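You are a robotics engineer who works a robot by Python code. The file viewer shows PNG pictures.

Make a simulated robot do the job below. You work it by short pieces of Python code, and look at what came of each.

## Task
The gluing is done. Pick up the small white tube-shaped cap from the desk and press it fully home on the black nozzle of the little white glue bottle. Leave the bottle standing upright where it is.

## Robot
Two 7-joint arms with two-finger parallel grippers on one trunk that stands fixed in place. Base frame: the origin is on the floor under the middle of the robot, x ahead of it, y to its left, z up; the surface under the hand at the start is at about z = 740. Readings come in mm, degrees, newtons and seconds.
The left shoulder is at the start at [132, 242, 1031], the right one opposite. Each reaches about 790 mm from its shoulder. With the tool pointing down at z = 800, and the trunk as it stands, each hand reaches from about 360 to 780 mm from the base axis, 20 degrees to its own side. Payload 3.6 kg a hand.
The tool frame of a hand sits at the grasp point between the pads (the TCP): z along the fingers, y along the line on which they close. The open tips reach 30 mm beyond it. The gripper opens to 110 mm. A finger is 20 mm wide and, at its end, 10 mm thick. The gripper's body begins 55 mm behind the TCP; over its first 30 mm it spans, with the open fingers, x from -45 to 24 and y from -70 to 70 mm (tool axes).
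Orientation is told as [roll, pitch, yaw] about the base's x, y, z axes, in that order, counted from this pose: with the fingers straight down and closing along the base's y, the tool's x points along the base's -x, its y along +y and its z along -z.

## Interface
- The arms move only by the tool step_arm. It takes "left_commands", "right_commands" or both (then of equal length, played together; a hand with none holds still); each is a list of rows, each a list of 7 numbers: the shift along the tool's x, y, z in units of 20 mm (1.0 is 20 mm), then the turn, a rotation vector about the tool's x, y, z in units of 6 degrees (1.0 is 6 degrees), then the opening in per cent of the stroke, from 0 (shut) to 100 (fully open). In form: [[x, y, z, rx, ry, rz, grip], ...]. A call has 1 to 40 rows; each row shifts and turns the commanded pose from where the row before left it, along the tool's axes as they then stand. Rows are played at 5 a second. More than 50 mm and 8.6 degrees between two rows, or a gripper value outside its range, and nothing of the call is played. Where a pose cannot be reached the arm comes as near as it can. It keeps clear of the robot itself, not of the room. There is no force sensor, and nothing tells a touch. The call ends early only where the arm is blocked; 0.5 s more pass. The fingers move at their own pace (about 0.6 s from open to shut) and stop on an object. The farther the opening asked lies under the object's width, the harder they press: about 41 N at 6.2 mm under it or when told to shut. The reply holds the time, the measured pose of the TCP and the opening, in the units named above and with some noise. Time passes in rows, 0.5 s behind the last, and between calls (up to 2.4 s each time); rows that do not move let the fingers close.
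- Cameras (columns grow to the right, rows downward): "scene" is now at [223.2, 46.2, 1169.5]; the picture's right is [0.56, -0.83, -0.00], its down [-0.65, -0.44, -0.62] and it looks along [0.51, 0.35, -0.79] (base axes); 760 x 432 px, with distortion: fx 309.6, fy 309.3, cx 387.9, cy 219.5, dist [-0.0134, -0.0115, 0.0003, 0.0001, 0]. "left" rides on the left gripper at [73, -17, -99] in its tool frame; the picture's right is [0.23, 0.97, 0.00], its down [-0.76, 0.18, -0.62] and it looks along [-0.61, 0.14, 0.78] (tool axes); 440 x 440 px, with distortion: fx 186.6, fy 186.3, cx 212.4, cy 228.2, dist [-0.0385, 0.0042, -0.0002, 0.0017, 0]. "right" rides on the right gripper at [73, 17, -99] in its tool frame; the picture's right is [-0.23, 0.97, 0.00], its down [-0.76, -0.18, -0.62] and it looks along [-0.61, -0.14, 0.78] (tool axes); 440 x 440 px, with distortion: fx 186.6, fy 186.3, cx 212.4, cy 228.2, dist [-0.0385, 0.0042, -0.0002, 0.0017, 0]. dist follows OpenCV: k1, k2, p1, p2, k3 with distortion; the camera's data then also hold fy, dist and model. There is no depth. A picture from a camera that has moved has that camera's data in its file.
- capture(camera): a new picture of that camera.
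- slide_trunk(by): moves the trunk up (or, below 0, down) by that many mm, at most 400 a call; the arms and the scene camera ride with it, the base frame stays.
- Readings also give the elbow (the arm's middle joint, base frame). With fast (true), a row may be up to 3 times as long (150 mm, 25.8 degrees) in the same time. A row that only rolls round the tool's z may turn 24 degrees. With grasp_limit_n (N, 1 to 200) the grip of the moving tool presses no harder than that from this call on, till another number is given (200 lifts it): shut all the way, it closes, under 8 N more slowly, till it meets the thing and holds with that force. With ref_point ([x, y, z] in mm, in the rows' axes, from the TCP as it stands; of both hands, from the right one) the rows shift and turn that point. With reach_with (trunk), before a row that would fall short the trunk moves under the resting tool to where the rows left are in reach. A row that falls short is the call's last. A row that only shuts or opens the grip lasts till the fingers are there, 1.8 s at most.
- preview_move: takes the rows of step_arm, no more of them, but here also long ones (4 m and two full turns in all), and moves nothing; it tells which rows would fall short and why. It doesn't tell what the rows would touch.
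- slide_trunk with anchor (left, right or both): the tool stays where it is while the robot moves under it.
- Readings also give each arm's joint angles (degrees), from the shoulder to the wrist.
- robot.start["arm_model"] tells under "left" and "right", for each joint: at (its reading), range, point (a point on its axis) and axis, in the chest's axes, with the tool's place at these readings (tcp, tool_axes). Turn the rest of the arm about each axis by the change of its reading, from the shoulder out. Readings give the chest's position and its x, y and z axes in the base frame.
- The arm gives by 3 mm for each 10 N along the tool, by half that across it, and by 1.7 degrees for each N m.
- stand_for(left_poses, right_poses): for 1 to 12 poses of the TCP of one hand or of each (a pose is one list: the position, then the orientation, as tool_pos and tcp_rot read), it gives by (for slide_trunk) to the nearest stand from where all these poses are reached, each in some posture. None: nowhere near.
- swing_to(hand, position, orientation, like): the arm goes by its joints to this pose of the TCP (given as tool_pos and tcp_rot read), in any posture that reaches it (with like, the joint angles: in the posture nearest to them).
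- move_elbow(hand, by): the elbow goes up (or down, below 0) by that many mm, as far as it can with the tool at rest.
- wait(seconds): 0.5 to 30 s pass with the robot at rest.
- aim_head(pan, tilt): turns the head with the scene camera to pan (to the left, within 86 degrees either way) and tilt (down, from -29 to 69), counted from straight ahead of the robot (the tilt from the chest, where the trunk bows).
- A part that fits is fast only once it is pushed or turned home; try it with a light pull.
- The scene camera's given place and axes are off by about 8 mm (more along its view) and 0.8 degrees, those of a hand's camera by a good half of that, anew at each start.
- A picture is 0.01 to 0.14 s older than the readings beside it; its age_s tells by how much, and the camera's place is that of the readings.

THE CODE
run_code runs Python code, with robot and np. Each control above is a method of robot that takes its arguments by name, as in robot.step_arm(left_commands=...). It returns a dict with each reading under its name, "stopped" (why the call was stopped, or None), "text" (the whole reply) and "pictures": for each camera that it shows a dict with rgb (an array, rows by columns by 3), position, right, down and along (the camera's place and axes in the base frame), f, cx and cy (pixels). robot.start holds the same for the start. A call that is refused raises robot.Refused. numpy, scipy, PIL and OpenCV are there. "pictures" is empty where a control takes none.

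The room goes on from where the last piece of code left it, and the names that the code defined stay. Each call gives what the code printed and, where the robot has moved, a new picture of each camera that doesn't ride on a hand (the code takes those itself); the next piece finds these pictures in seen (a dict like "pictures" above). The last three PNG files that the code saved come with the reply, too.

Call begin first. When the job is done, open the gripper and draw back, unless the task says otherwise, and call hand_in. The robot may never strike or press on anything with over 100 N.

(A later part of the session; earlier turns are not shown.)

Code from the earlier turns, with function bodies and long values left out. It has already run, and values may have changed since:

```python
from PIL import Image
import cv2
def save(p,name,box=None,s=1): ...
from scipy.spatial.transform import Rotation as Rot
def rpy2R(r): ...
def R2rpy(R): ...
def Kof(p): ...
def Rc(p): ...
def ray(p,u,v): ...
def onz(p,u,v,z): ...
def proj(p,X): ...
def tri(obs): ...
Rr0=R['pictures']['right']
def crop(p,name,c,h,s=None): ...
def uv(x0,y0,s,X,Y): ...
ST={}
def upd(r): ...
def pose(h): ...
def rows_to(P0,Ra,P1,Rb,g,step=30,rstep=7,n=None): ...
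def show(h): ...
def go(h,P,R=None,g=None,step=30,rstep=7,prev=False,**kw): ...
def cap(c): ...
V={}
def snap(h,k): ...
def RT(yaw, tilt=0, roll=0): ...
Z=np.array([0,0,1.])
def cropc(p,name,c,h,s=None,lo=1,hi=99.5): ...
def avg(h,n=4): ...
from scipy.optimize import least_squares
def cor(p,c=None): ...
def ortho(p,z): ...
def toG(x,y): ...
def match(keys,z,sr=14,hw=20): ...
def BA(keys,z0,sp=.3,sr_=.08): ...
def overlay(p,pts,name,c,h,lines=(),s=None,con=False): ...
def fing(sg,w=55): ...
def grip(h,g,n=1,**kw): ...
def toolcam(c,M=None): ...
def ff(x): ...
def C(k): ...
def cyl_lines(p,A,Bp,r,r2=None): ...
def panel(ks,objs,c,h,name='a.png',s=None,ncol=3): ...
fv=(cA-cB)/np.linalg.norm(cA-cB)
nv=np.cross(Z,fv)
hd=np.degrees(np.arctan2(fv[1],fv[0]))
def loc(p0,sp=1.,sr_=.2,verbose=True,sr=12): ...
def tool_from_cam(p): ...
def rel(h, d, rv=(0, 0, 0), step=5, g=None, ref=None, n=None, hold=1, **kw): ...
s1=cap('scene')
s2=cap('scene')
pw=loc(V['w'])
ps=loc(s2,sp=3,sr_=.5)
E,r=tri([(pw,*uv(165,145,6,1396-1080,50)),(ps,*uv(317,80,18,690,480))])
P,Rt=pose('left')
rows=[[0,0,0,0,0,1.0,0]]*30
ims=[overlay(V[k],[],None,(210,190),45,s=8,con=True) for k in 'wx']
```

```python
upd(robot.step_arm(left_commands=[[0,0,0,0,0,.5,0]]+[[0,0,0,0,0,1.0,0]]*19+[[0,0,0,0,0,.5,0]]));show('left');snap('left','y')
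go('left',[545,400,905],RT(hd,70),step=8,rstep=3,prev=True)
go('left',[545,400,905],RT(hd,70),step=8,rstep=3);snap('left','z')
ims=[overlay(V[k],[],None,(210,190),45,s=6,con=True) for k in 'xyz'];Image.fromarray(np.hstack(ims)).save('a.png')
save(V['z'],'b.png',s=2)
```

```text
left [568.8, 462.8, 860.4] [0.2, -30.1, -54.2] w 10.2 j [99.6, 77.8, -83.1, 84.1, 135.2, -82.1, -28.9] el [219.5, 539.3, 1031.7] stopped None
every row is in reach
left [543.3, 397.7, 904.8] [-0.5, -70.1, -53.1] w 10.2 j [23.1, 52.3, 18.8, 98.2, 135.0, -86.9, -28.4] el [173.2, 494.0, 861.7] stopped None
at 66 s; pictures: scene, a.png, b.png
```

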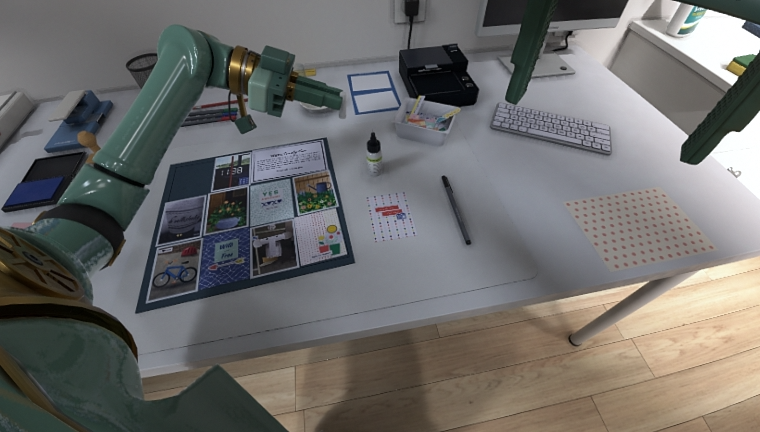

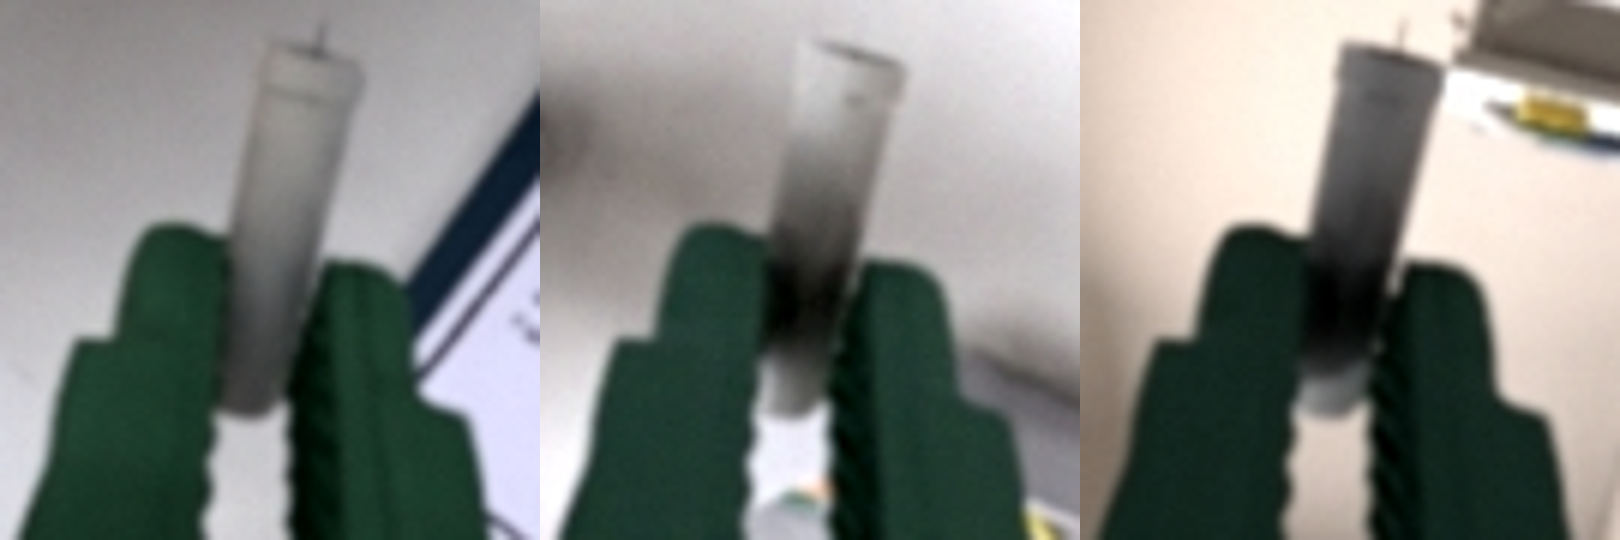

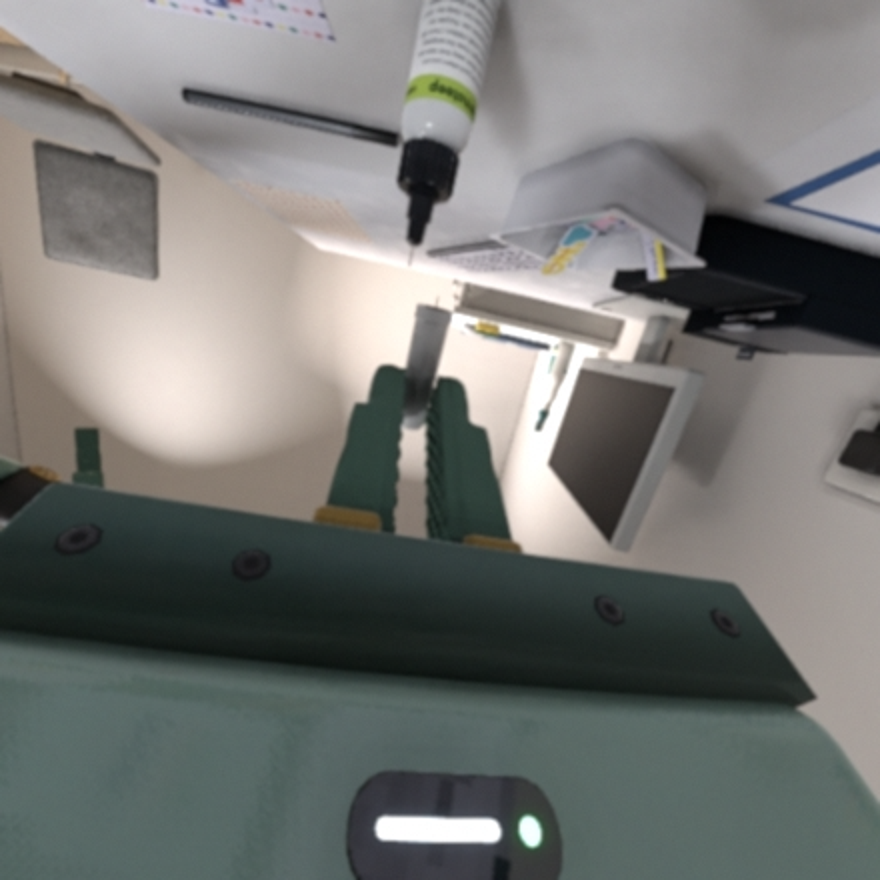

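```python
r=upd(robot.move_elbow(hand='left',by=130));show('left');show('right');print(ST['chest position'])
snap('left','aa')
ims=[overlay(V[k],[],None,(210,190),45,s=6,con=True) for k in ['z','aa']];Image.fromarray(np.hstack(ims)).save('a.png')
BT=np.array([581,328,835.])
def Rxz(x,z):
    z=np.array(z,float);z/=np.linalg.norm(z);x=np.array(x,float);x-=z*(x@z);x/=np.linalg.norm(x);return np.array([x,np.cross(z,x),z]).T
for nm,x in(('camleft',-fv),('camtop',Z),('camright',fv)):
    Rr=Rxz(x,nv*np.cos(.35)-Z*np.sin(.35))
    cam=BT+15*Z-125*Rr[:,2];Pr=cam-Rr@[73,17,-99]
    print(nm,Pr.round(),R2rpy(Rr).round());go('right',Pr,Rr,prev=True,step=40,rstep=8)
```

```text
left [543.4, 398.2, 904.7] [-0.5, -70.2, -53.1] w 10.2 j [10.1, 79.8, 3.5, 97.8, 160.1, -57.0, -59.6] el [148.6, 549.0, 987.0] stopped None
right [463.2, 33.8, 1070.8] [0.0, 0.1, 0.1] w 109.9 j [142.3, 5.5, -92.6, 83.8, -94.2, 116.3, -140.0] el [384.4, -242.3, 1219.6] stopped None
[107.8, -0.2, 1049.1]
camleft [599. 251. 843.] [ 70.   0. -54.]
right hand would fall short: row 10, 11 (row 10: joint 5 at its end (1 is at the shoulder); short by 5.0 mm and 1.0 degrees; another posture of the arm reaches the last pose; with reach_with the robot looks for a place from which the rows are in reach)
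camtop [531. 313. 790.] [   0.   70. -144.]
right hand would fall short: row 19 (row 19: joint 2 at its end (1 is at the shoulder); short by 10.0 mm and 3.0 degrees; no clear posture reaches the last pose from here; it does with the tool turned by [4.0, 3.0, 14.0] degrees about the base axes; with reach_with the robot looks for a place from which the rows are in reach)
camright [523. 376. 875.] [-70.   0. 126.]
right hand would fall short: row 9, 10, 11, 12, 13, 14, 15, 16, 17, 18 (row 9: joint 2, 7 at its end (1 is at the shoulder); short by 5.0 mm and 1.0 degrees; no clear posture reaches the last pose from here; with reach_with the robot looks for a place from which the rows are in reach)
at 67 s; pictures: scene, a.png
```

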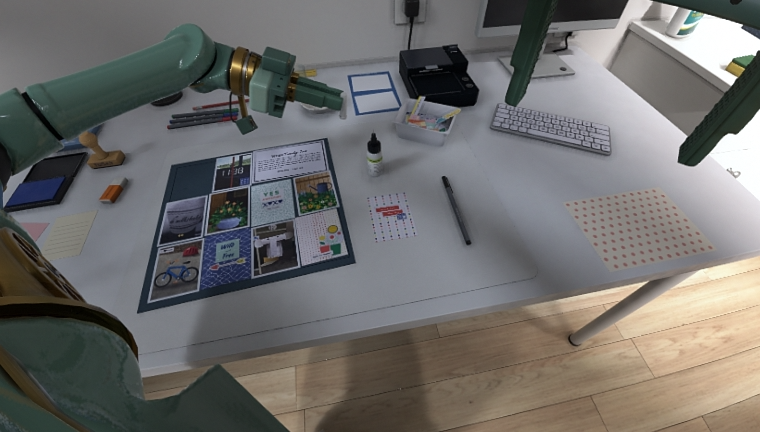

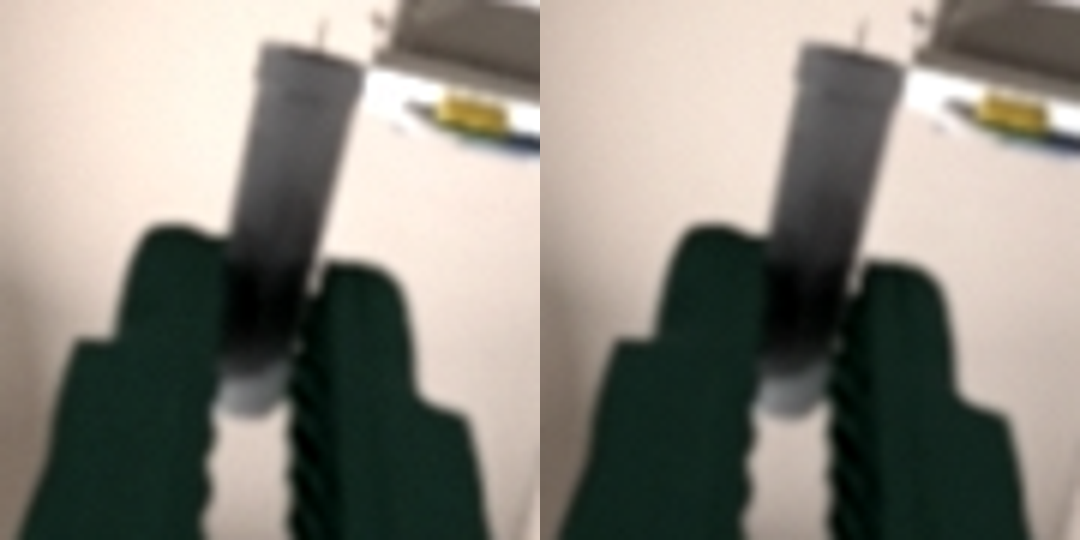

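```python
AM=robot.start['arm_model']
def FK(h,q):
    m=AM[h];T=np.eye(4);pts=[]
    for a,p,q0,qq in zip(m['axis'],m['point'],m['at'],q):
        R=Rot.from_rotvec(np.array(a)/np.linalg.norm(a)*np.radians(qq-q0)).as_matrix();M=np.eye(4);M[:3,:3]=R;M[:3,3]=np.array(p)-R@p
        pts.append(T[:3,:3]@p+T[:3,3]);T=T@M
    Cx=np.array(ST['chest axes']).T;c=np.array(ST['chest position'])
    return Cx@(T[:3,:3]@m['tcp']+T[:3,3])+c,Cx@T[:3,:3]@np.array(m['tool_axes']).T,np.array(pts)@Cx.T+c
print(FK('right',ST['right_joint angles'])[0],FK('left',ST['left_joint angles'])[0])
def IK(h,P,R,q0):
    rg=np.array(AM[h]['range']);mid=rg.mean(1);hf=(rg[:,1]-rg[:,0])/2
    def f(q):
        p,r,pts=FK(h,q);return np.r_[p-P,np.degrees(Rot.from_matrix(r@R.T).as_rotvec())*3,((q-mid)/hf)**4*.8,max(0,950-pts[3][2])*.02]
    s=least_squares(f,np.clip(q0,rg[:,0]+1,rg[:,1]-1),bounds=(rg[:,0],rg[:,1]),max_nfev=60);return s.x,np.linalg.norm(s.fun[:6]),np.min(np.minimum(s.x-rg[:,0],rg[:,1]-s.x))
def rpose(head,dn,roll,dist=125,el=10,tz=848):
    h=np.array([np.cos(np.radians(head)),np.sin(np.radians(head)),0]);l=np.cross(Z,h)
    Rr=Rxz(l*np.cos(np.radians(roll))+Z*np.sin(np.radians(roll)),h*np.cos(np.radians(dn))-Z*np.sin(np.radians(dn)))
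    cam=np.array([581,328,tz])-dist*(h*np.cos(np.radians(el))-Z*np.sin(np.radians(el)))
    return cam-Rr@[73,17,-99],Rr
for head,dn,roll in[(36,20,0),(45,20,0),(45,25,30),(45,25,-30),(45,25,60)]:
    Pr,Rr=rpose(head,dn,roll)
    for q0 in (ST['right_joint angles'],[80,10,-60,60,60,-30,0],[80,10,-60,60,-60,30,0]):
        q,e,mg=IK('right',Pr,Rr,np.array(q0,float));print(head,dn,roll,Pr.round(),q.round(),round(e,1),round(mg),FK('right',q)[2][3].round())
```

```text
[ 461.92012402   32.40631176 1071.46261965] [543.01291067 397.65087299 905.02452732]
36 20 0 [595. 248. 820.] [ 113.  -23. -125.   68. -164.   47.    5.] 23.5 0 [ 404.  -98. 1054.]
36 20 0 [595. 248. 820.] [ 74. -14. -81.  69.   9. -57. 172.] 0.1 0 [ 376. -137.  887.]
36 20 0 [595. 248. 820.] [ 113.  -23. -125.   68. -164.   47.    5.] 23.5 0 [ 404.  -98. 1054.]
45 20 0 [607. 251. 820.] [ 113.  -23. -128.   63. -164.   33.    9.] 22.6 0 [ 405.  -99. 1052.]
45 20 0 [607. 251. 820.] [ 84. -12. -91.  66.  15. -42. 172.] 0.0 0 [ 401. -151.  924.]
45 20 0 [607. 251. 820.] [ 113.  -23. -128.   63. -164.   33.    9.] 22.6 0 [ 405.  -99. 1052.]
45 25 30 [583. 250. 784.] [ 109.  -23. -128.   65. -164.   36.   34.] 18.1 0 [ 405.  -99. 1035.]
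45 25 30 [583. 250. 784.] [ 65. -14. -71.  68.  15. -48. 172.] 0.1 0 [ 351. -139.  850.]
45 25 30 [583. 250. 784.] [ 109.  -23. -128.   65. -164.   36.   34.] 18.1 0 [ 405.  -99. 1035.]
45 25 -30 [614. 259. 845.] [ 112.  -21. -123.   64. -164.   33.  -24.] 1.9 0 [ 410. -109. 1053.]
45 25 -30 [614. 259. 845.] [ 88. -14. -88.  64.  31. -45. 134.] 0.0 9 [ 406. -138.  948.]
45 25 -30 [614. 259. 845.] [ 88. -14. -88.  64.  31. -45. 134.] 0.0 9 [ 406. -138.  948.]
45 25 60 [554. 266. 764.] [ 103.  -23. -123.   65. -164.   40.   54.] 24.2 0 [ 402.  -98. 1009.]
45 25 60 [554. 266. 764.] [ 63. -16. -76.  68. 164.  49.   5.] 0.3 0 [ 342. -131.  845.]
45 25 60 [554. 266. 764.] [ 103.  -23. -123.   65. -164.   40.   54.] 24.2 0 [ 402.  -98. 1009.]
at 67 s; pictures: none, as the robot has not moved
```

```python
for head,dn,roll in[(45,25,-30),(50,25,-45),(55,20,-30),(55,30,-30),(55,25,-50),(62,25,-30),(55,25,-10)]:
    Pr,Rr=rpose(head,dn,roll)
    q,e,mg=IK('right',Pr,Rr,np.array([88,-14,-88,64,-140,45,-46.]))
    pc=dict(Rr0);pc['position']=Pr+Rr@[73,17,-99];pc['right'],pc['down'],pc['along']=(Rr@rpy2R(robot.start['right_tcp_rot']).T@Rc(Rr0)).T
    print(head,dn,roll,Pr.round(),q.round(),round(e,1),round(mg),FK('right',q)[2][3].round(),proj(pc,[[581,328,810],[581,328,848],[581,328,900]]).round().tolist())
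```

```text
45 25 -30 [614. 259. 845.] [ 112.  -21. -123.   64. -164.   33.  -24.] 1.9 0 [ 410. -109. 1053.] [[210.0, 82.0], [271.0, 101.0], [369.0, 135.0]]
50 25 -45 [620. 272. 861.] [  98.  -16.  -98.   59. -159.   34.  -78.] 0.0 5 [ 414. -129.  991.] [[210.0, 81.0], [263.0, 117.0], [339.0, 171.0]]
55 20 -30 [627. 267. 855.] [  88.  -13.  -87.   58. -160.   26.  -78.] 0.0 4 [ 407. -142.  948.] [[190.0, 75.0], [251.0, 96.0], [345.0, 129.0]]
55 30 -30 [624. 263. 835.] [  96.  -15.  -97.   55. -139.   30.  -83.] 0.0 8 [ 413. -132.  982.] [[229.0, 87.0], [291.0, 106.0], [396.0, 140.0]]
55 25 -50 [623. 280. 866.] [  97.  -17.  -96.   55. -146.   28.  -97.] 0.0 6 [ 412. -125.  988.] [[210.0, 80.0], [260.0, 122.0], [328.0, 181.0]]
62 25 -30 [633. 271. 845.] [  94.  -16.  -94.   48. -116.   19. -109.] 0.0 7 [ 410. -128.  974.] [[210.0, 82.0], [271.0, 101.0], [369.0, 135.0]]
55 25 -10 [622. 256. 823.] [  89.  -12.  -92.   59. -155.   28.  -60.] 0.0 9 [ 410. -148.  949.] [[210.0, 83.0], [276.0, 78.0], [404.0, 70.0]]
at 67 s; pictures: none, as the robot has not moved
```

```python
Pr,Rr=rpose(55,30,-30)
Ps=Pr-80*Rr[:,2]+50*Z;print(Ps)
r=go('right',Ps,Rr,prev=True,g=0)
if 'every row' in r['text']:
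    go('right',Ps,Rr,g=0);snap('right','r1');save(V['r1'],'a.png',s=2);show('left')
```

```text
[584.54481312 205.97254085 925.31065726]
every row is in reach
right [582.9, 204.8, 925.2] [56.9, -22.8, -20.8] w 0.0 j [102.6, 0.4, -87.9, 86.1, -148.0, 50.3, -82.1] el [437.3, -214.9, 1016.3] stopped None
left [543.5, 397.7, 905.0] [-0.5, -70.1, -53.1] w 10.2 j [9.1, 80.0, 4.8, 98.1, 160.0, -57.0, -59.4] el [148.6, 549.0, 987.0] stopped None
at 69 s; pictures: scene, a.png
```

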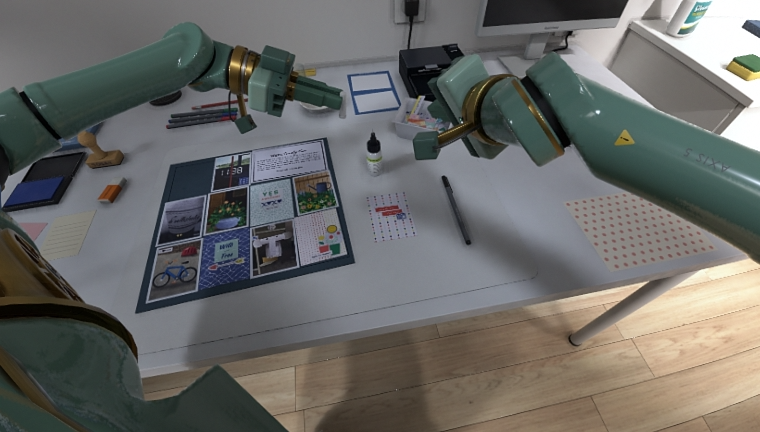

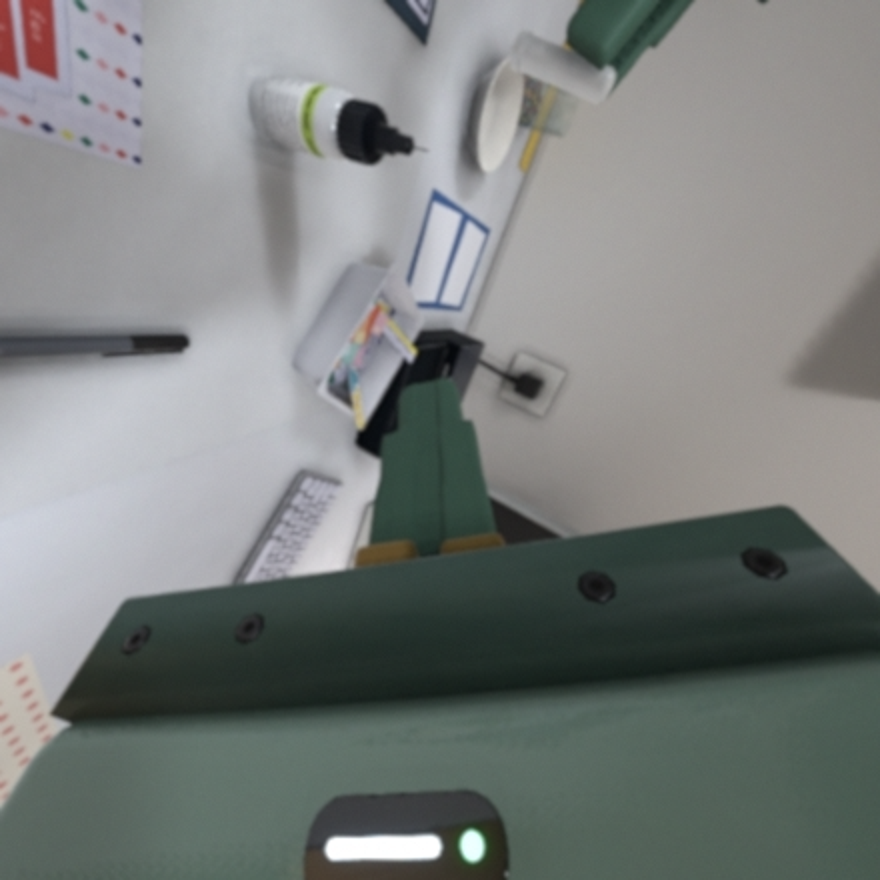

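```python
go('right',Pr,Rr,step=20)
rel('left',np.array([565.9,348.9,908])-pose('left')[0],step=8)
snap('right','r2');snap('left','l2')
save(V['r2'],'a.png',s=2);save(V['l2'],'b.png',s=2)
```

```text
right [625.6, 263.3, 836.6] [57.3, -22.8, -21.0] w 0.0 j [92.8, -14.8, -90.9, 55.6, -142.2, 33.2, -89.8] el [411.0, -131.8, 963.9] stopped None
left [565.6, 349.6, 907.0] [-0.7, -70.1, -53.1] w 10.2 j [29.0, 73.0, -10.0, 102.2, 143.8, -53.7, -46.4] el [172.9, 539.4, 954.6] stopped None
at 73 s; pictures: scene, a.png, b.png
```

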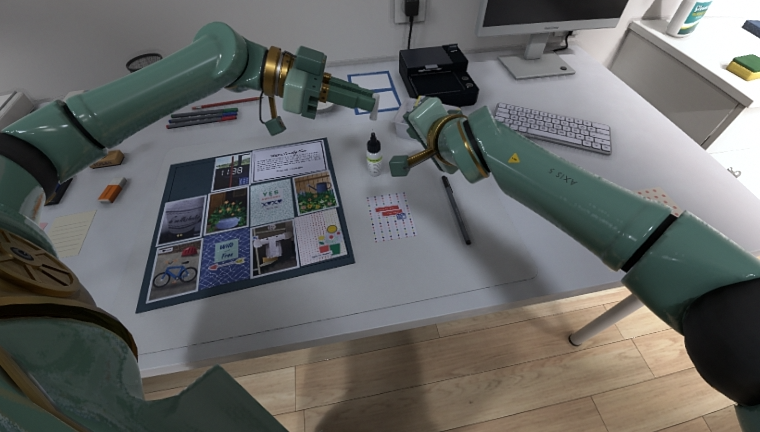

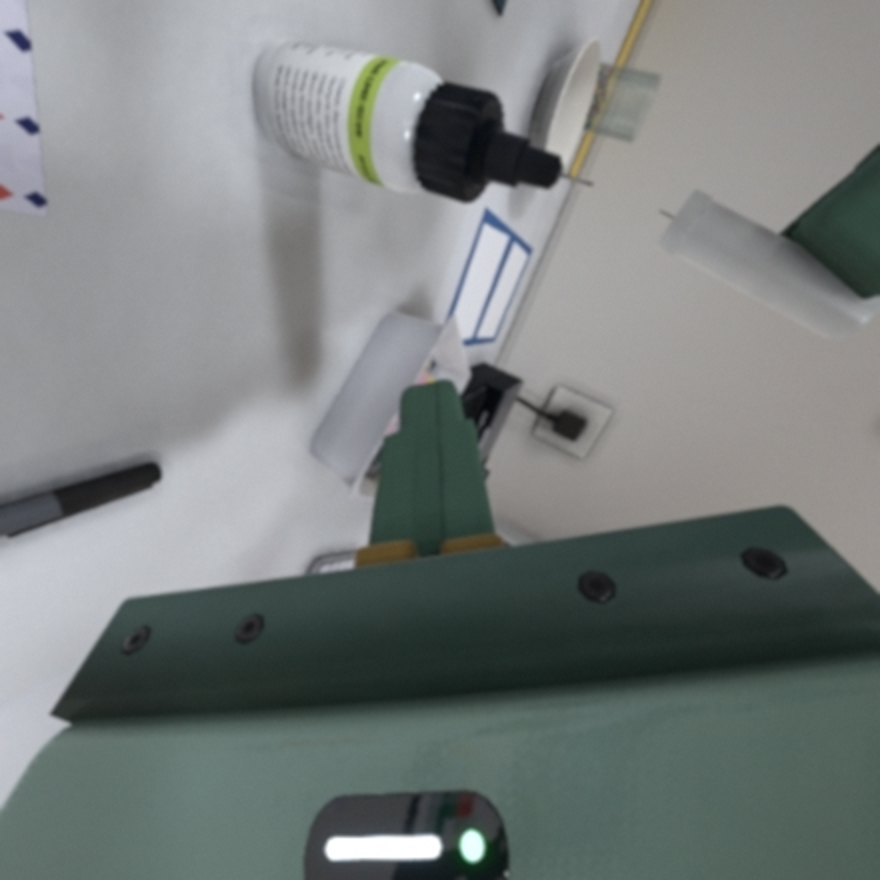

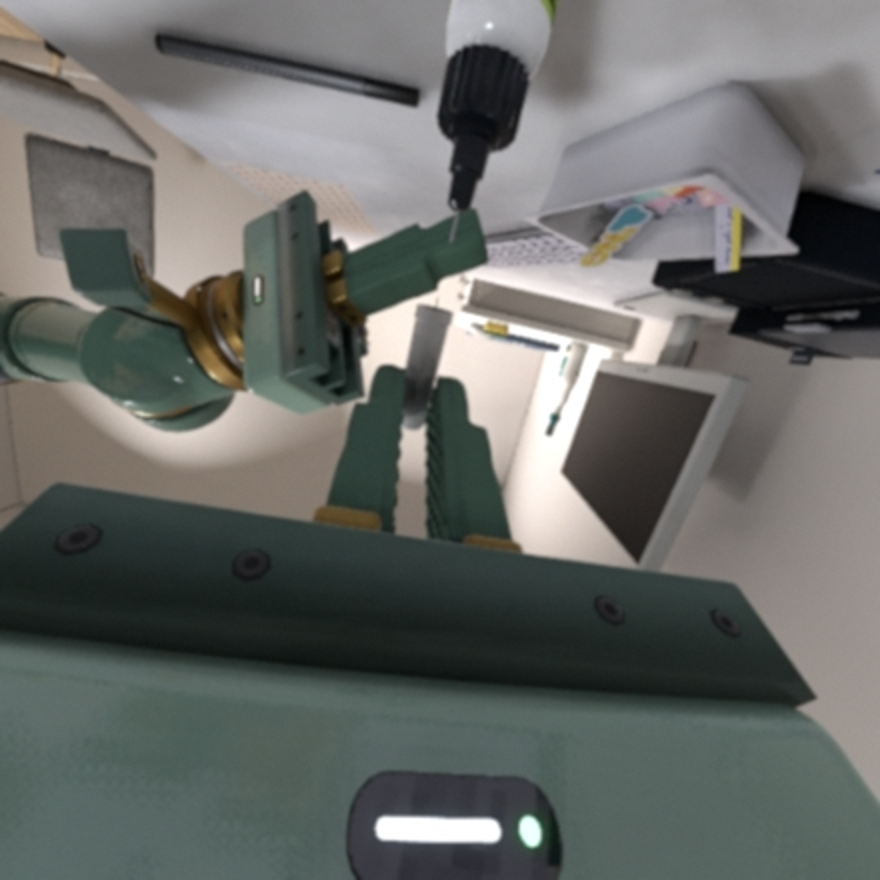

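```python
def avg(h,n=4):
    ps=[cap(h) for i in range(n)]
    p=dict(ps[-1]);p['rgb']=np.mean([q['rgb'].astype(np.float32) for q in ps],0);p['cam']=h
    return p
BX=np.array([581,328,0.])
def side(p,z0,z1,w,ppm):
    h=BX-p['position'];h[2]=0;h/=np.linalg.norm(h);rt=np.cross(h,Z)
    a,zz=np.meshgrid((np.arange(int(2*w*ppm))+.5)/ppm-w,z1-(np.arange(int((z1-z0)*ppm))+.5)/ppm)
    X=BX+a.ravel()[:,None]*rt+zz.ravel()[:,None]*Z
    c=(X-p['position'])@Rc(p);x=c[:,0]/c[:,2];y=c[:,1]/c[:,2];r2=x*x+y*y
    k1,k2,p1,p2,_=p['dist'];f=1+k1*r2+k2*r2*r2
    u=(x*f+2*p1*x*y+p2*(r2+2*x*x))*p['f']+p['cx'];v=(y*f+p1*(r2+2*y*y)+2*p2*x*y)*p['fy']+p['cy']
    im=cv2.remap(p['rgb'].astype(np.float32),u.reshape(a.shape).astype(np.float32),v.reshape(a.shape).astype(np.float32),cv2.INTER_CUBIC)
    return im,rt
def sides(ps,name='a.png',z0=800,z1=920,w=25,ppm=9,gam=1,ax=None):
    out=[]
    for i,p in enumerate(ps):
        im,rt=side(p,z0,z1,w,ppm);l,u=np.percentile(im,[.3,99.7]);im=(np.clip((im-l)/(u-l),0,1)**gam*255).astype(np.uint8).copy()
        for z in range(int(np.ceil(z0/5)*5),int(z1),5):
            y=int((z1-z)*ppm);cv2.line(im,(0,y),(12,y),(255,255,0),1)
            if z%10==0:cv2.putText(im,str(z),(14,y+4),0,.45,(255,255,0),1)
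        for a in range(-int(w//5)*5,int(w)+1,5):
            x=int((a+w)*ppm);cv2.line(im,(x,0),(x,12 if a else 30),(255,255,0),1);cv2.line(im,(x,im.shape[0]),(x,im.shape[0]-(12 if a else 30)),(255,255,0),1)
        if ax is not None:
            x=int(round((ax[i]+w)*ppm-.5))
            for y in range(0,im.shape[0],12):cv2.line(im,(x,y),(x,y+2),(255,0,0),1)
        out.append(im);print(p['cam'],'right dir',rt.round(3),'cam',p['position'].round(1))
    Image.fromarray(np.hstack(out)).save(name)
pl=cor(avg('left'));pr=cor(avg('right'))
sides([pl,pr],z0=790,z1=920,w=30,ppm=8)
```

```text
left right dir [-0.747 -0.665  0.   ] cam [490.1 430.1 874.4]
right right dir [ 0.817 -0.577  0.   ] cam [512.3 230.7 866.4]
at 73 s; pictures: a.png
```

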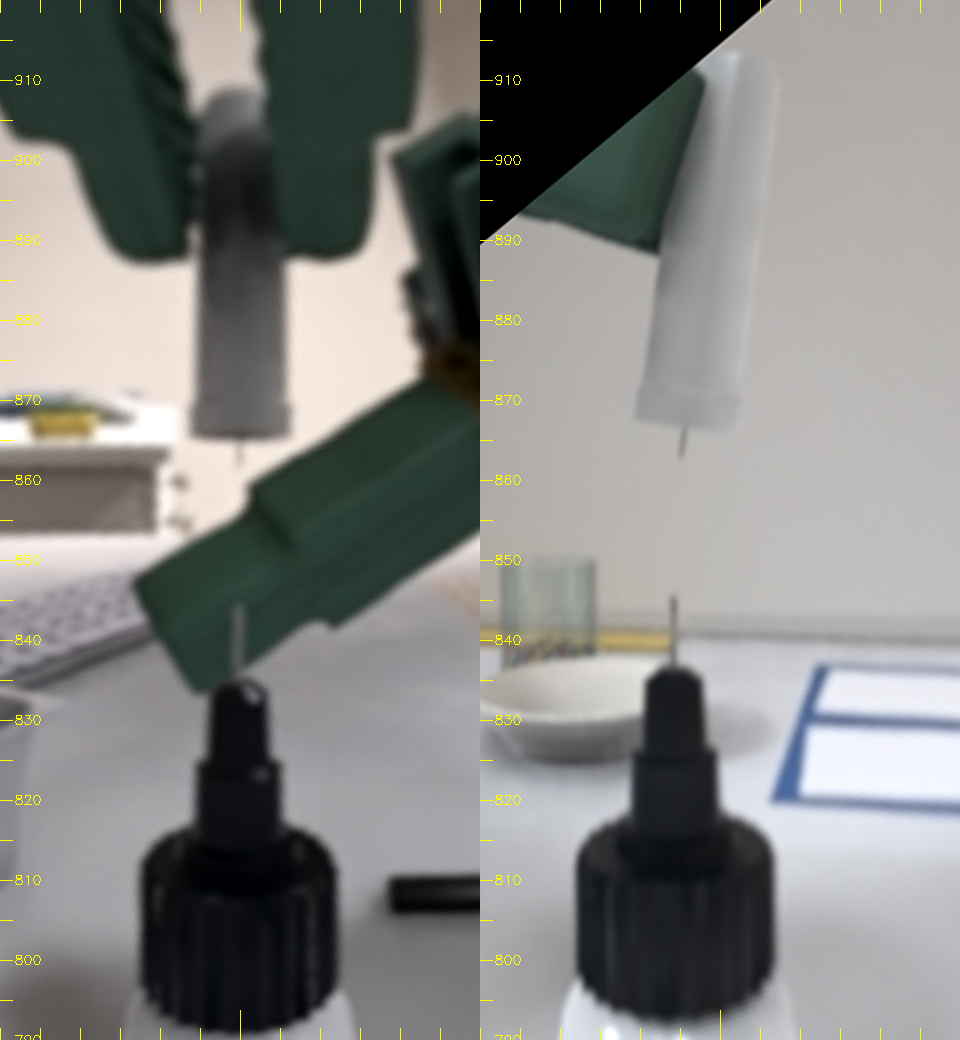

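```python
from scipy.ndimage import gaussian_filter1d
def edges(p,zs,c0,r,slope=0,win=1.8,band=2,ch=None):
    ppm=10;z0,z1,w=780,925,25
    im,rt=side(p,z0,z1,w,ppm);out=[]
    xs=(np.arange(2*w*ppm)+.5)/ppm-w
    for z in zs:
        rows=np.arange(int((z1-z-band/2)*ppm),int((z1-z+band/2)*ppm))
        pr=np.mean([[np.interp(xs+slope*((z1-(y+.5)/ppm)-z),xs,im[y,:,k]) for k in range(3)] for y in rows],0)
        g=np.linalg.norm(gaussian_filter1d(pr,3,axis=1,order=1),axis=0);c=c0+slope*(z-zs[0]);e=[]
        for sg in(-1,1):
            idx=np.where(abs(xs-(c+sg*r))<win)[0];i=idx[g[idx].argmax()]
            d=(g[i-1]-g[i+1])/(2*(g[i-1]-2*g[i]+g[i+1]));e.append(xs[i]+np.clip(d,-1,1)/ppm)
        out.append([z,(e[0]+e[1])/2,e[1]-e[0]])
    return np.array(out)
def thin(p,za,zb,c0,win=2.5):
    ppm=10;w=25;im,rt=side(p,za,zb,w,ppm);xs=(np.arange(2*w*ppm)+.5)/ppm-w
    pr=im.mean((0,2));g=np.abs(gaussian_filter1d(pr,4,order=2));idx=np.where(abs(xs-c0)<win)[0];i=idx[g[idx].argmax()]
    return xs[i]+(g[i-1]-g[i+1])/(2*(g[i-1]-2*g[i]+g[i+1]))/ppm
np.set_printoptions(suppress=True,linewidth=150)
print(edges(pl,[872,876,880,884],.2,5.7).round(2).T,thin(pl,862.5,864.5,0),thin(pl,838,843,0))
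print(edges(pl,[800,805,809],0,12.4).round(2).T,edges(pl,[819,822],0,5.3).round(2).T,edges(pl,[828,831],0,3.7).round(2).T)
print(edges(pr,[874,878,882,886],-3.3,5.9,.11).round(2).T,thin(pr,863.5,865.5,-4.7),thin(pr,842,845,-5.7))
print(edges(pr,[802,806,810],-5.5,12.4).round(2).T,edges(pr,[820,823],-5.5,5.3).round(2).T,edges(pr,[829,832],-5.6,3.7).round(2).T)
```

```text
[[872.   876.   880.   884.  ]
 [  0.15   0.18   0.19   0.24]
 [ 11.43  11.3   11.23  11.1 ]] -0.03749632388353419 -0.18507543355226375
[[800.   805.   809.  ]
 [ -0.1   -0.09  -0.15]
 [ 24.67  24.51  24.56]] [[819.   822.  ]
 [ -0.18  -0.15]
 [ 10.75  10.6 ]] [[828.   831.  ]
 [ -0.19  -0.15]
 [  7.59   7.27]]
[[874.   878.   882.   886.  ]
 [ -3.71  -3.14  -2.6   -2.07]
 [ 11.43  11.46  11.49  11.46]] -4.666753397881983 -5.777889173477888
[[802.   806.   810.  ]
 [ -5.53  -5.58  -5.61]
 [ 24.79  24.73  24.79]] [[820.   823.  ]
 [ -5.61  -5.62]
 [ 10.99  10.72]] [[829.   832.  ]
 [ -5.67  -5.74]
 [  7.66   7.41]]
at 73 s; pictures: none, as the robot has not moved
```

```python
Et=np.array([29.8,-.3,38.3])
rel('left',[0,0,0],np.degrees([-.117,-.0923,0]),ref=Et,n=6,hold=2)
pl=cor(avg('left'));pr=cor(avg('right'))
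sides([pl,pr],z0=790,z1=920,w=30,ppm=8)
```

```text
left [562.5, 353.7, 903.7] [1.8, -78.3, -55.4] w 10.2 j [21.0, 63.7, 1.8, 100.6, 145.5, -57.8, -51.0] el [164.7, 520.0, 905.4] stopped None
left right dir [-0.755 -0.656  0.   ] cam [490.  432.8 855.8]
right right dir [ 0.817 -0.576  0.   ] cam [512.3 230.5 866.4]
at 75 s; pictures: scene, a.png
```

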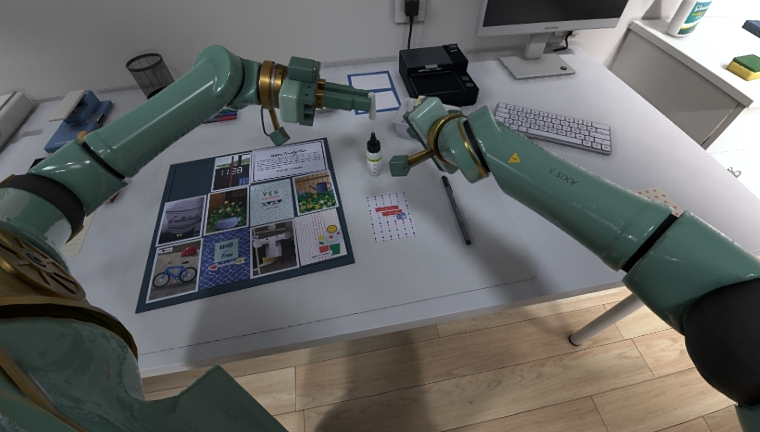

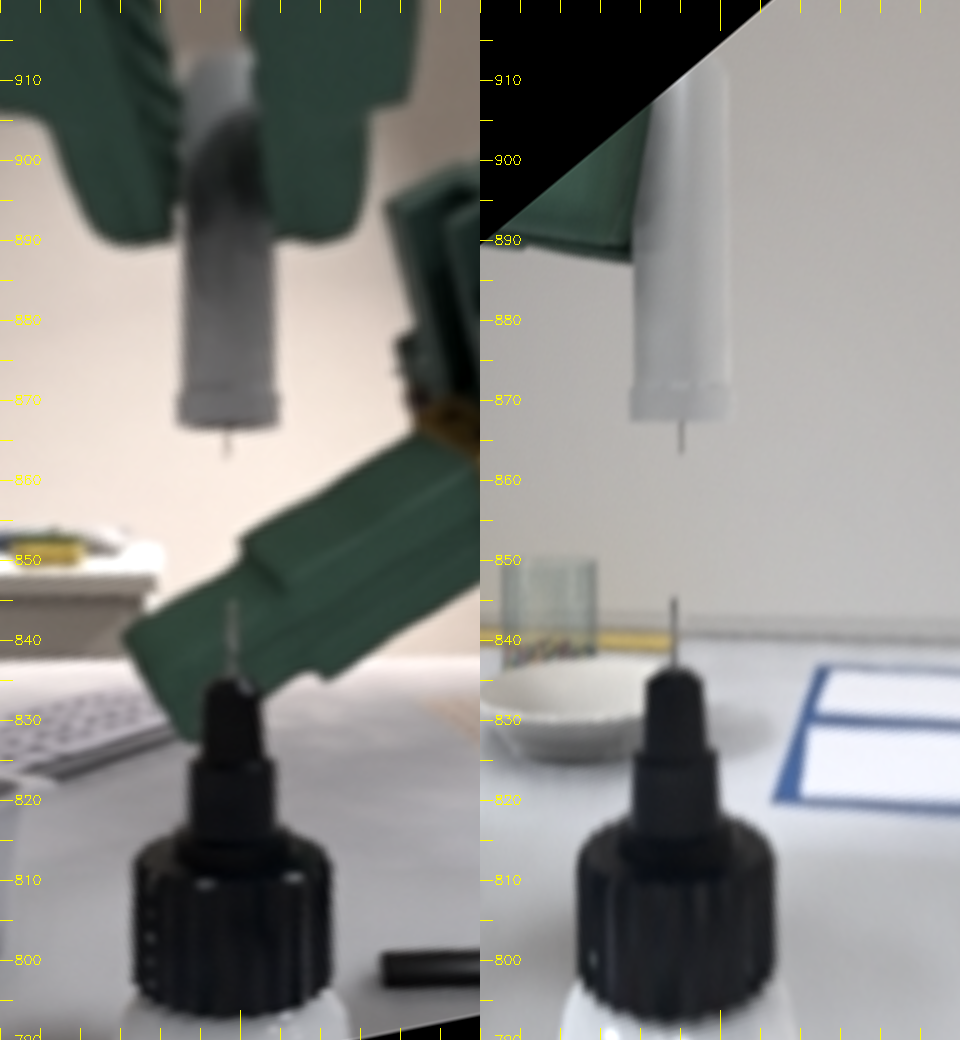

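```python
upd(robot.move_elbow(hand='left',by=70));show('left')
upd(robot.wait(seconds=.6))
BC={'left':-.8,'right':-5.6}
def meas(zm,draw=True,n=5,pin=True,z0=None,z1=None):
    # zm: approx height of the cap's mouth
    ps=[cor(avg('left',n)),cor(avg('right',n))];A=[];off=[];sl=[];ax=[]
    for p in ps:
        h=p['cam'];c=BC[h]
        b=edges(p,[802,805,808],c,12.35,win=3);c=b[:,1].mean();BC[h]=c
        pts=[b]
        if zm>826:pts.append(edges(p,[820,822.5],c,5.35,win=1.3))
        if zm>836:pts.append(edges(p,[828,831],c,3.75,win=1.3))
        b=np.vstack(pts);bs=-.005 if h=='right' else -.002
        cb=np.mean(b[:,1]-bs*(b[:,0]-zm))
        e=edges(p,[zm+7,zm+10,zm+13,zm+16,zm+18.5],cb,5.7,win=2);k=np.polyfit(e[:,0]-zm,e[:,1],1)
        s=f'{h}: bottle {cb:.2f} cap(mid) {e[:,1].mean():.2f} slope {k[0]:.3f} w {e[:,2].round(1)} c {e[:,1].round(2)}'
        o=e[:,1].mean()-(cb+bs*13)
        if pin:
            pn=thin(p,zm-3.2,zm-1.2,e[:,1].mean(),1.5);s+=f' pin {pn:.2f} needle {thin(p,841.5,844,cb,1.2):.2f}'
        print(s);A.append(side(p,0,1,1,1)[1][:2]);off.append(o);sl.append(k[0]-bs);ax.append(cb)
    d=np.linalg.solve(A,off);t=np.linalg.solve(A,sl);print('cap-bottle offset xy',d.round(2),'tilt',np.degrees(t).round(2))
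    if draw:sides(ps,z0=z0 or 795,z1=z1 or zm+50,w=22,ppm=9 if zm>850 else 11,ax=ax)
    return d,t,ps
d,t,ps=meas(867)
```

```text
left [562.4, 354.9, 904.1] [1.1, -78.4, -55.2] w 10.2 j [25.3, 76.4, -13.6, 100.4, 163.8, -48.0, -68.7] el [164.9, 541.6, 966.8] stopped None
left: bottle 0.26 cap(mid) 0.13 slope 0.004 w [11.5 11.5 11.4 11.4 11.3] c [0.1  0.11 0.13 0.14 0.15] pin -0.02 needle 0.24
right: bottle -5.77 cap(mid) -4.93 slope -0.015 w [11.4 11.2 11.2 11.1 11.2] c [-4.82 -4.92 -4.94 -5.   -4.98] pin -4.58 needle -5.74
cap-bottle offset xy [ 0.68 -0.61] tilt [-0.58  0.12]
left right dir [-0.752 -0.659  0.   ] cam [491.4 430.3 856.6]
right right dir [ 0.818 -0.576  0.   ] cam [512.5 230.6 866.4]
at 77 s; pictures: scene, a.png
```

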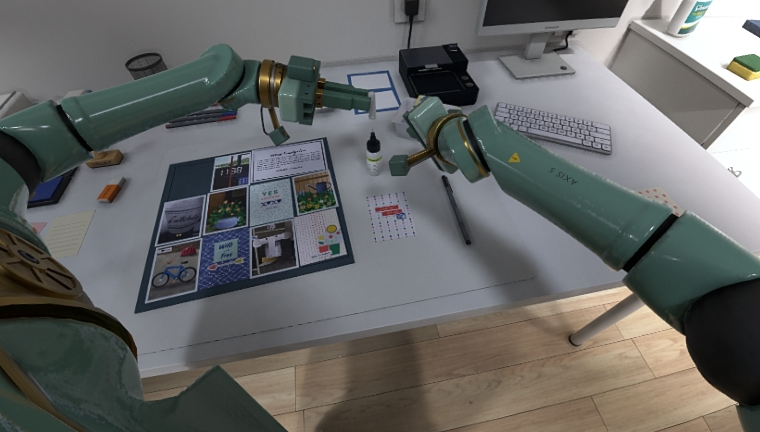

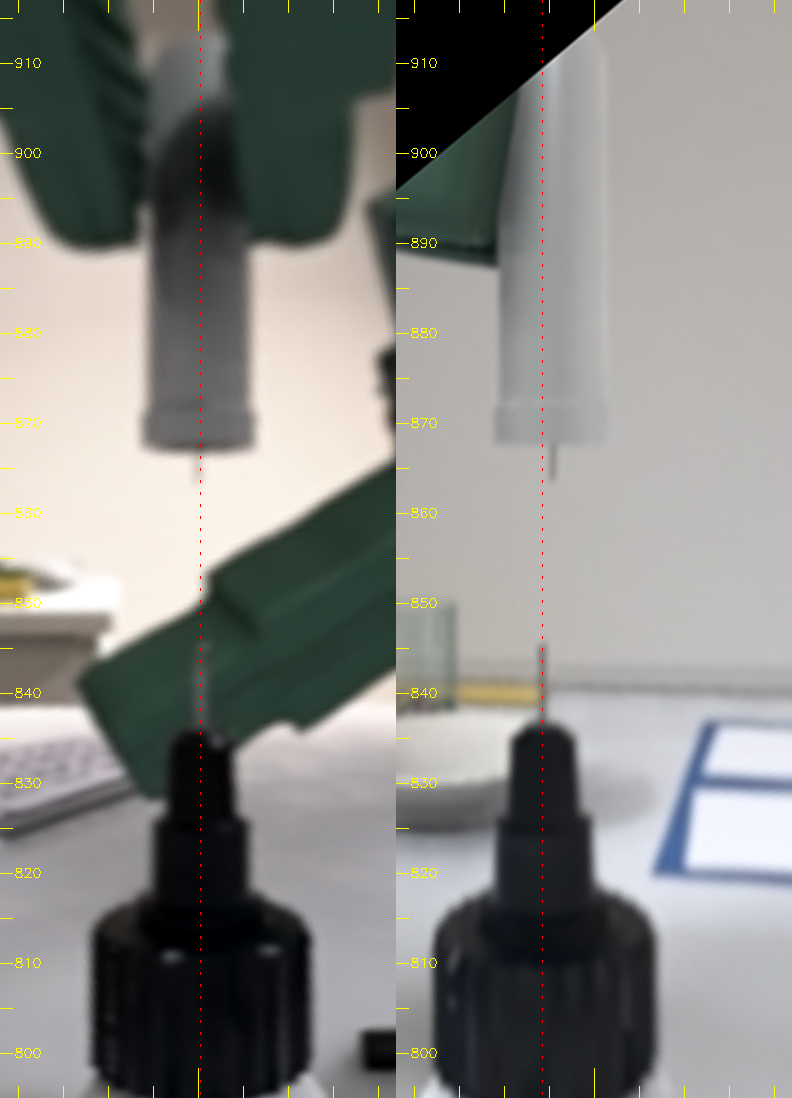

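```python
Am=np.array([[-.752,-.659],[.818,-.576]])
dd=np.linalg.solve(Am,[-.24,1.17]);print(dd)
rel('left',[-dd[0],-dd[1],-14.5],[.1,.4,0],ref=Et,step=3,hold=3)
d,t,ps=meas(853)
```

```text
[ 0.93525705 -0.70305509]
left [561.1, 354.1, 889.0] [1.1, -78.3, -55.4] w 10.2 j [21.7, 70.4, -7.2, 99.5, 156.3, -51.5, -63.5] el [162.9, 535.4, 936.1] stopped None
left: bottle -0.27 cap(mid) -0.01 slope 0.004 w [11.6 11.6 11.6 11.5 11.5] c [-0.03 -0.02 -0.03  0.01  0.02] pin -0.18 needle 0.79
right: bottle -5.76 cap(mid) -5.43 slope -0.003 w [11.3 11.2 11.2 11.3 11.3] c [-5.4  -5.41 -5.46 -5.44 -5.43] pin -5.10 needle -5.75
cap-bottle offset xy [ 0.1  -0.55] tilt [-0.15 -0.36]
left right dir [-0.752 -0.659  0.   ] cam [489.9 432.1 841.3]
right right dir [ 0.817 -0.577  0.   ] cam [512.3 230.6 866.2]
at 78 s; pictures: scene, a.png
```

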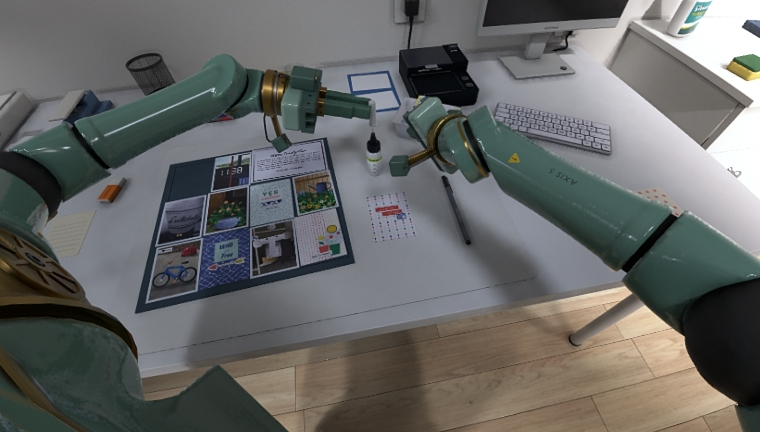

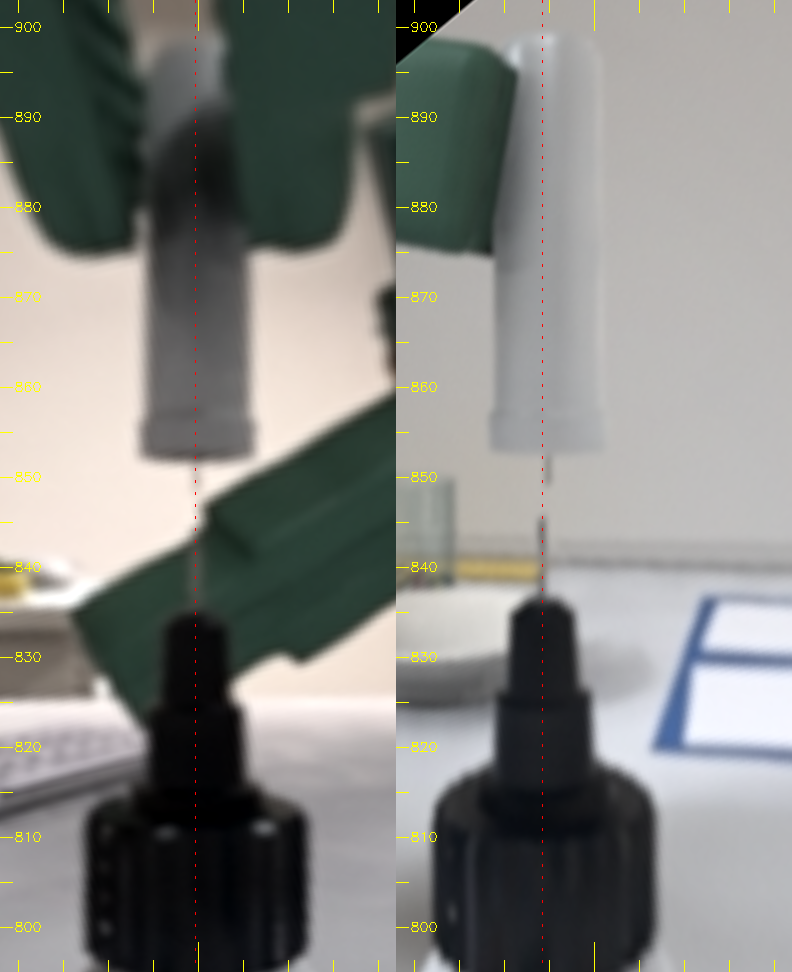

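```python
dd=np.linalg.solve(Am,[.1,.62]);print(dd)
rel('left',[-dd[0],-dd[1],-2.3],step=1.2,hold=3)
d,t,ps=meas(850.5,draw=False,n=8)
sides(ps,z0=825,z1=865,w=12,ppm=22)
```

```text
[ 0.36101105 -0.56370305]
left [562.3, 356.8, 886.6] [1.0, -78.3, -55.3] w 10.2 j [20.8, 68.1, -4.5, 99.2, 153.4, -53.5, -60.8] el [160.2, 530.7, 924.1] stopped None
left: bottle 0.47 cap(mid) 0.60 slope 0.002 w [11.7 11.7 11.7 11.7 11.6] c [0.59 0.6  0.6  0.6  0.62] pin -0.27 needle -0.82
right: bottle -5.74 cap(mid) -6.17 slope -0.004 w [11.4 11.4 11.4 11.2 11.3] c [-6.15 -6.14 -6.17 -6.22 -6.17] pin -5.89 needle -5.75
cap-bottle offset xy [-0.34  0.15] tilt [-0.11 -0.21]
left right dir [-0.75  -0.662  0.   ] cam [488.9 432.3 840.6]
right right dir [ 0.818 -0.576  0.   ] cam [512.5 230.6 866.3]
at 79 s; pictures: scene, a.png
```

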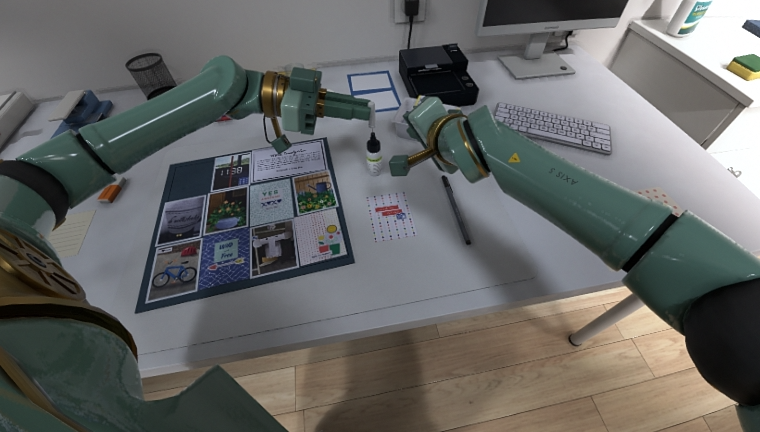

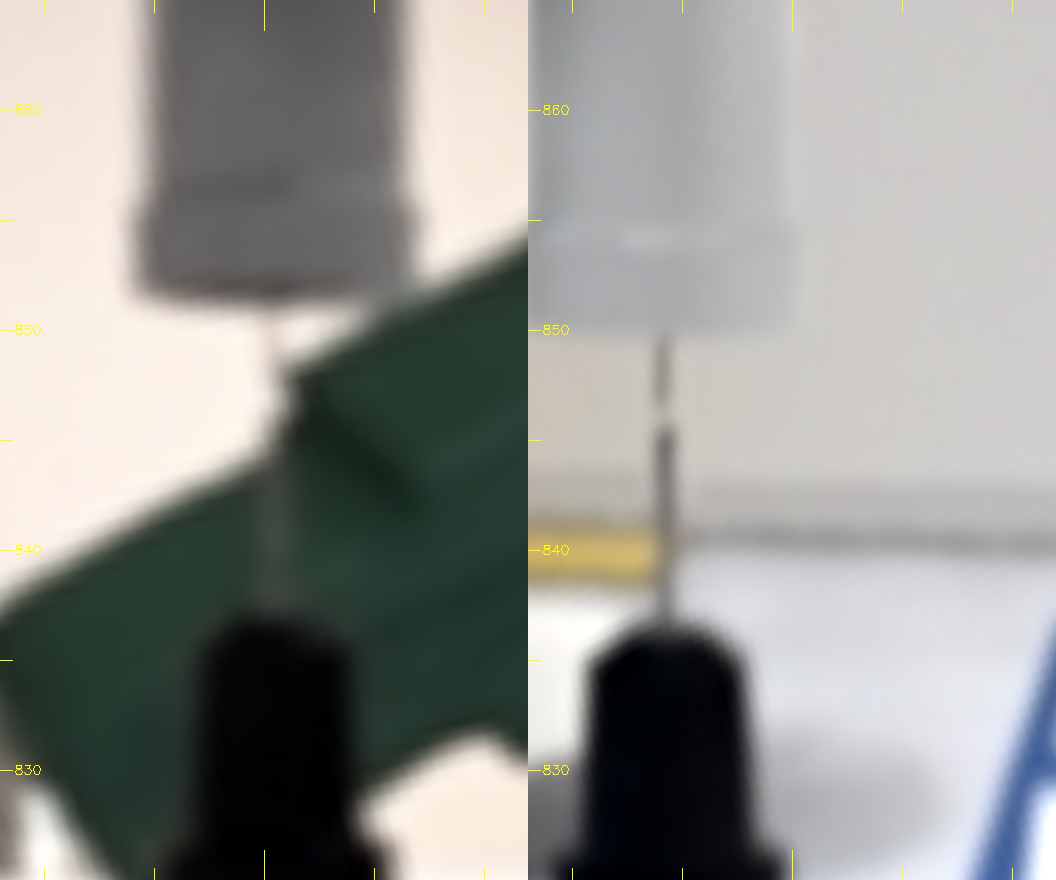

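```python
dd=np.linalg.solve(Am,[0,-.12])
rel('left',[-dd[0],-dd[1],-4],step=.8,hold=3)
d,t,ps=meas(846,draw=False,n=5)
sides(ps,z0=810,z1=900,w=18,ppm=11)
```

```text
left [563.9, 355.1, 883.6] [1.1, -78.3, -55.4] w 10.2 j [20.4, 63.0, 0.0, 98.9, 147.3, -57.8, -55.1] el [164.4, 520.6, 901.1] stopped None
left: bottle -1.98 cap(mid) -2.24 slope 0.002 w [11.7 11.7 11.7 11.6 11.6] c [-2.26 -2.24 -2.25 -2.25 -2.22] pin -3.03 needle -1.02
right: bottle -5.68 cap(mid) -5.67 slope -0.008 w [11.5 11.5 11.4 11.3 11.2] c [-5.64 -5.62 -5.66 -5.68 -5.73] pin -5.67 needle -5.70
cap-bottle offset xy [0.19 0.14] tilt [-0.27 -0.08]
left right dir [-0.763 -0.646  0.   ] cam [491.1 434.1 836.1]
right right dir [ 0.817 -0.576  0.   ] cam [512.4 230.6 866.3]
at 81 s; pictures: scene, a.png
```

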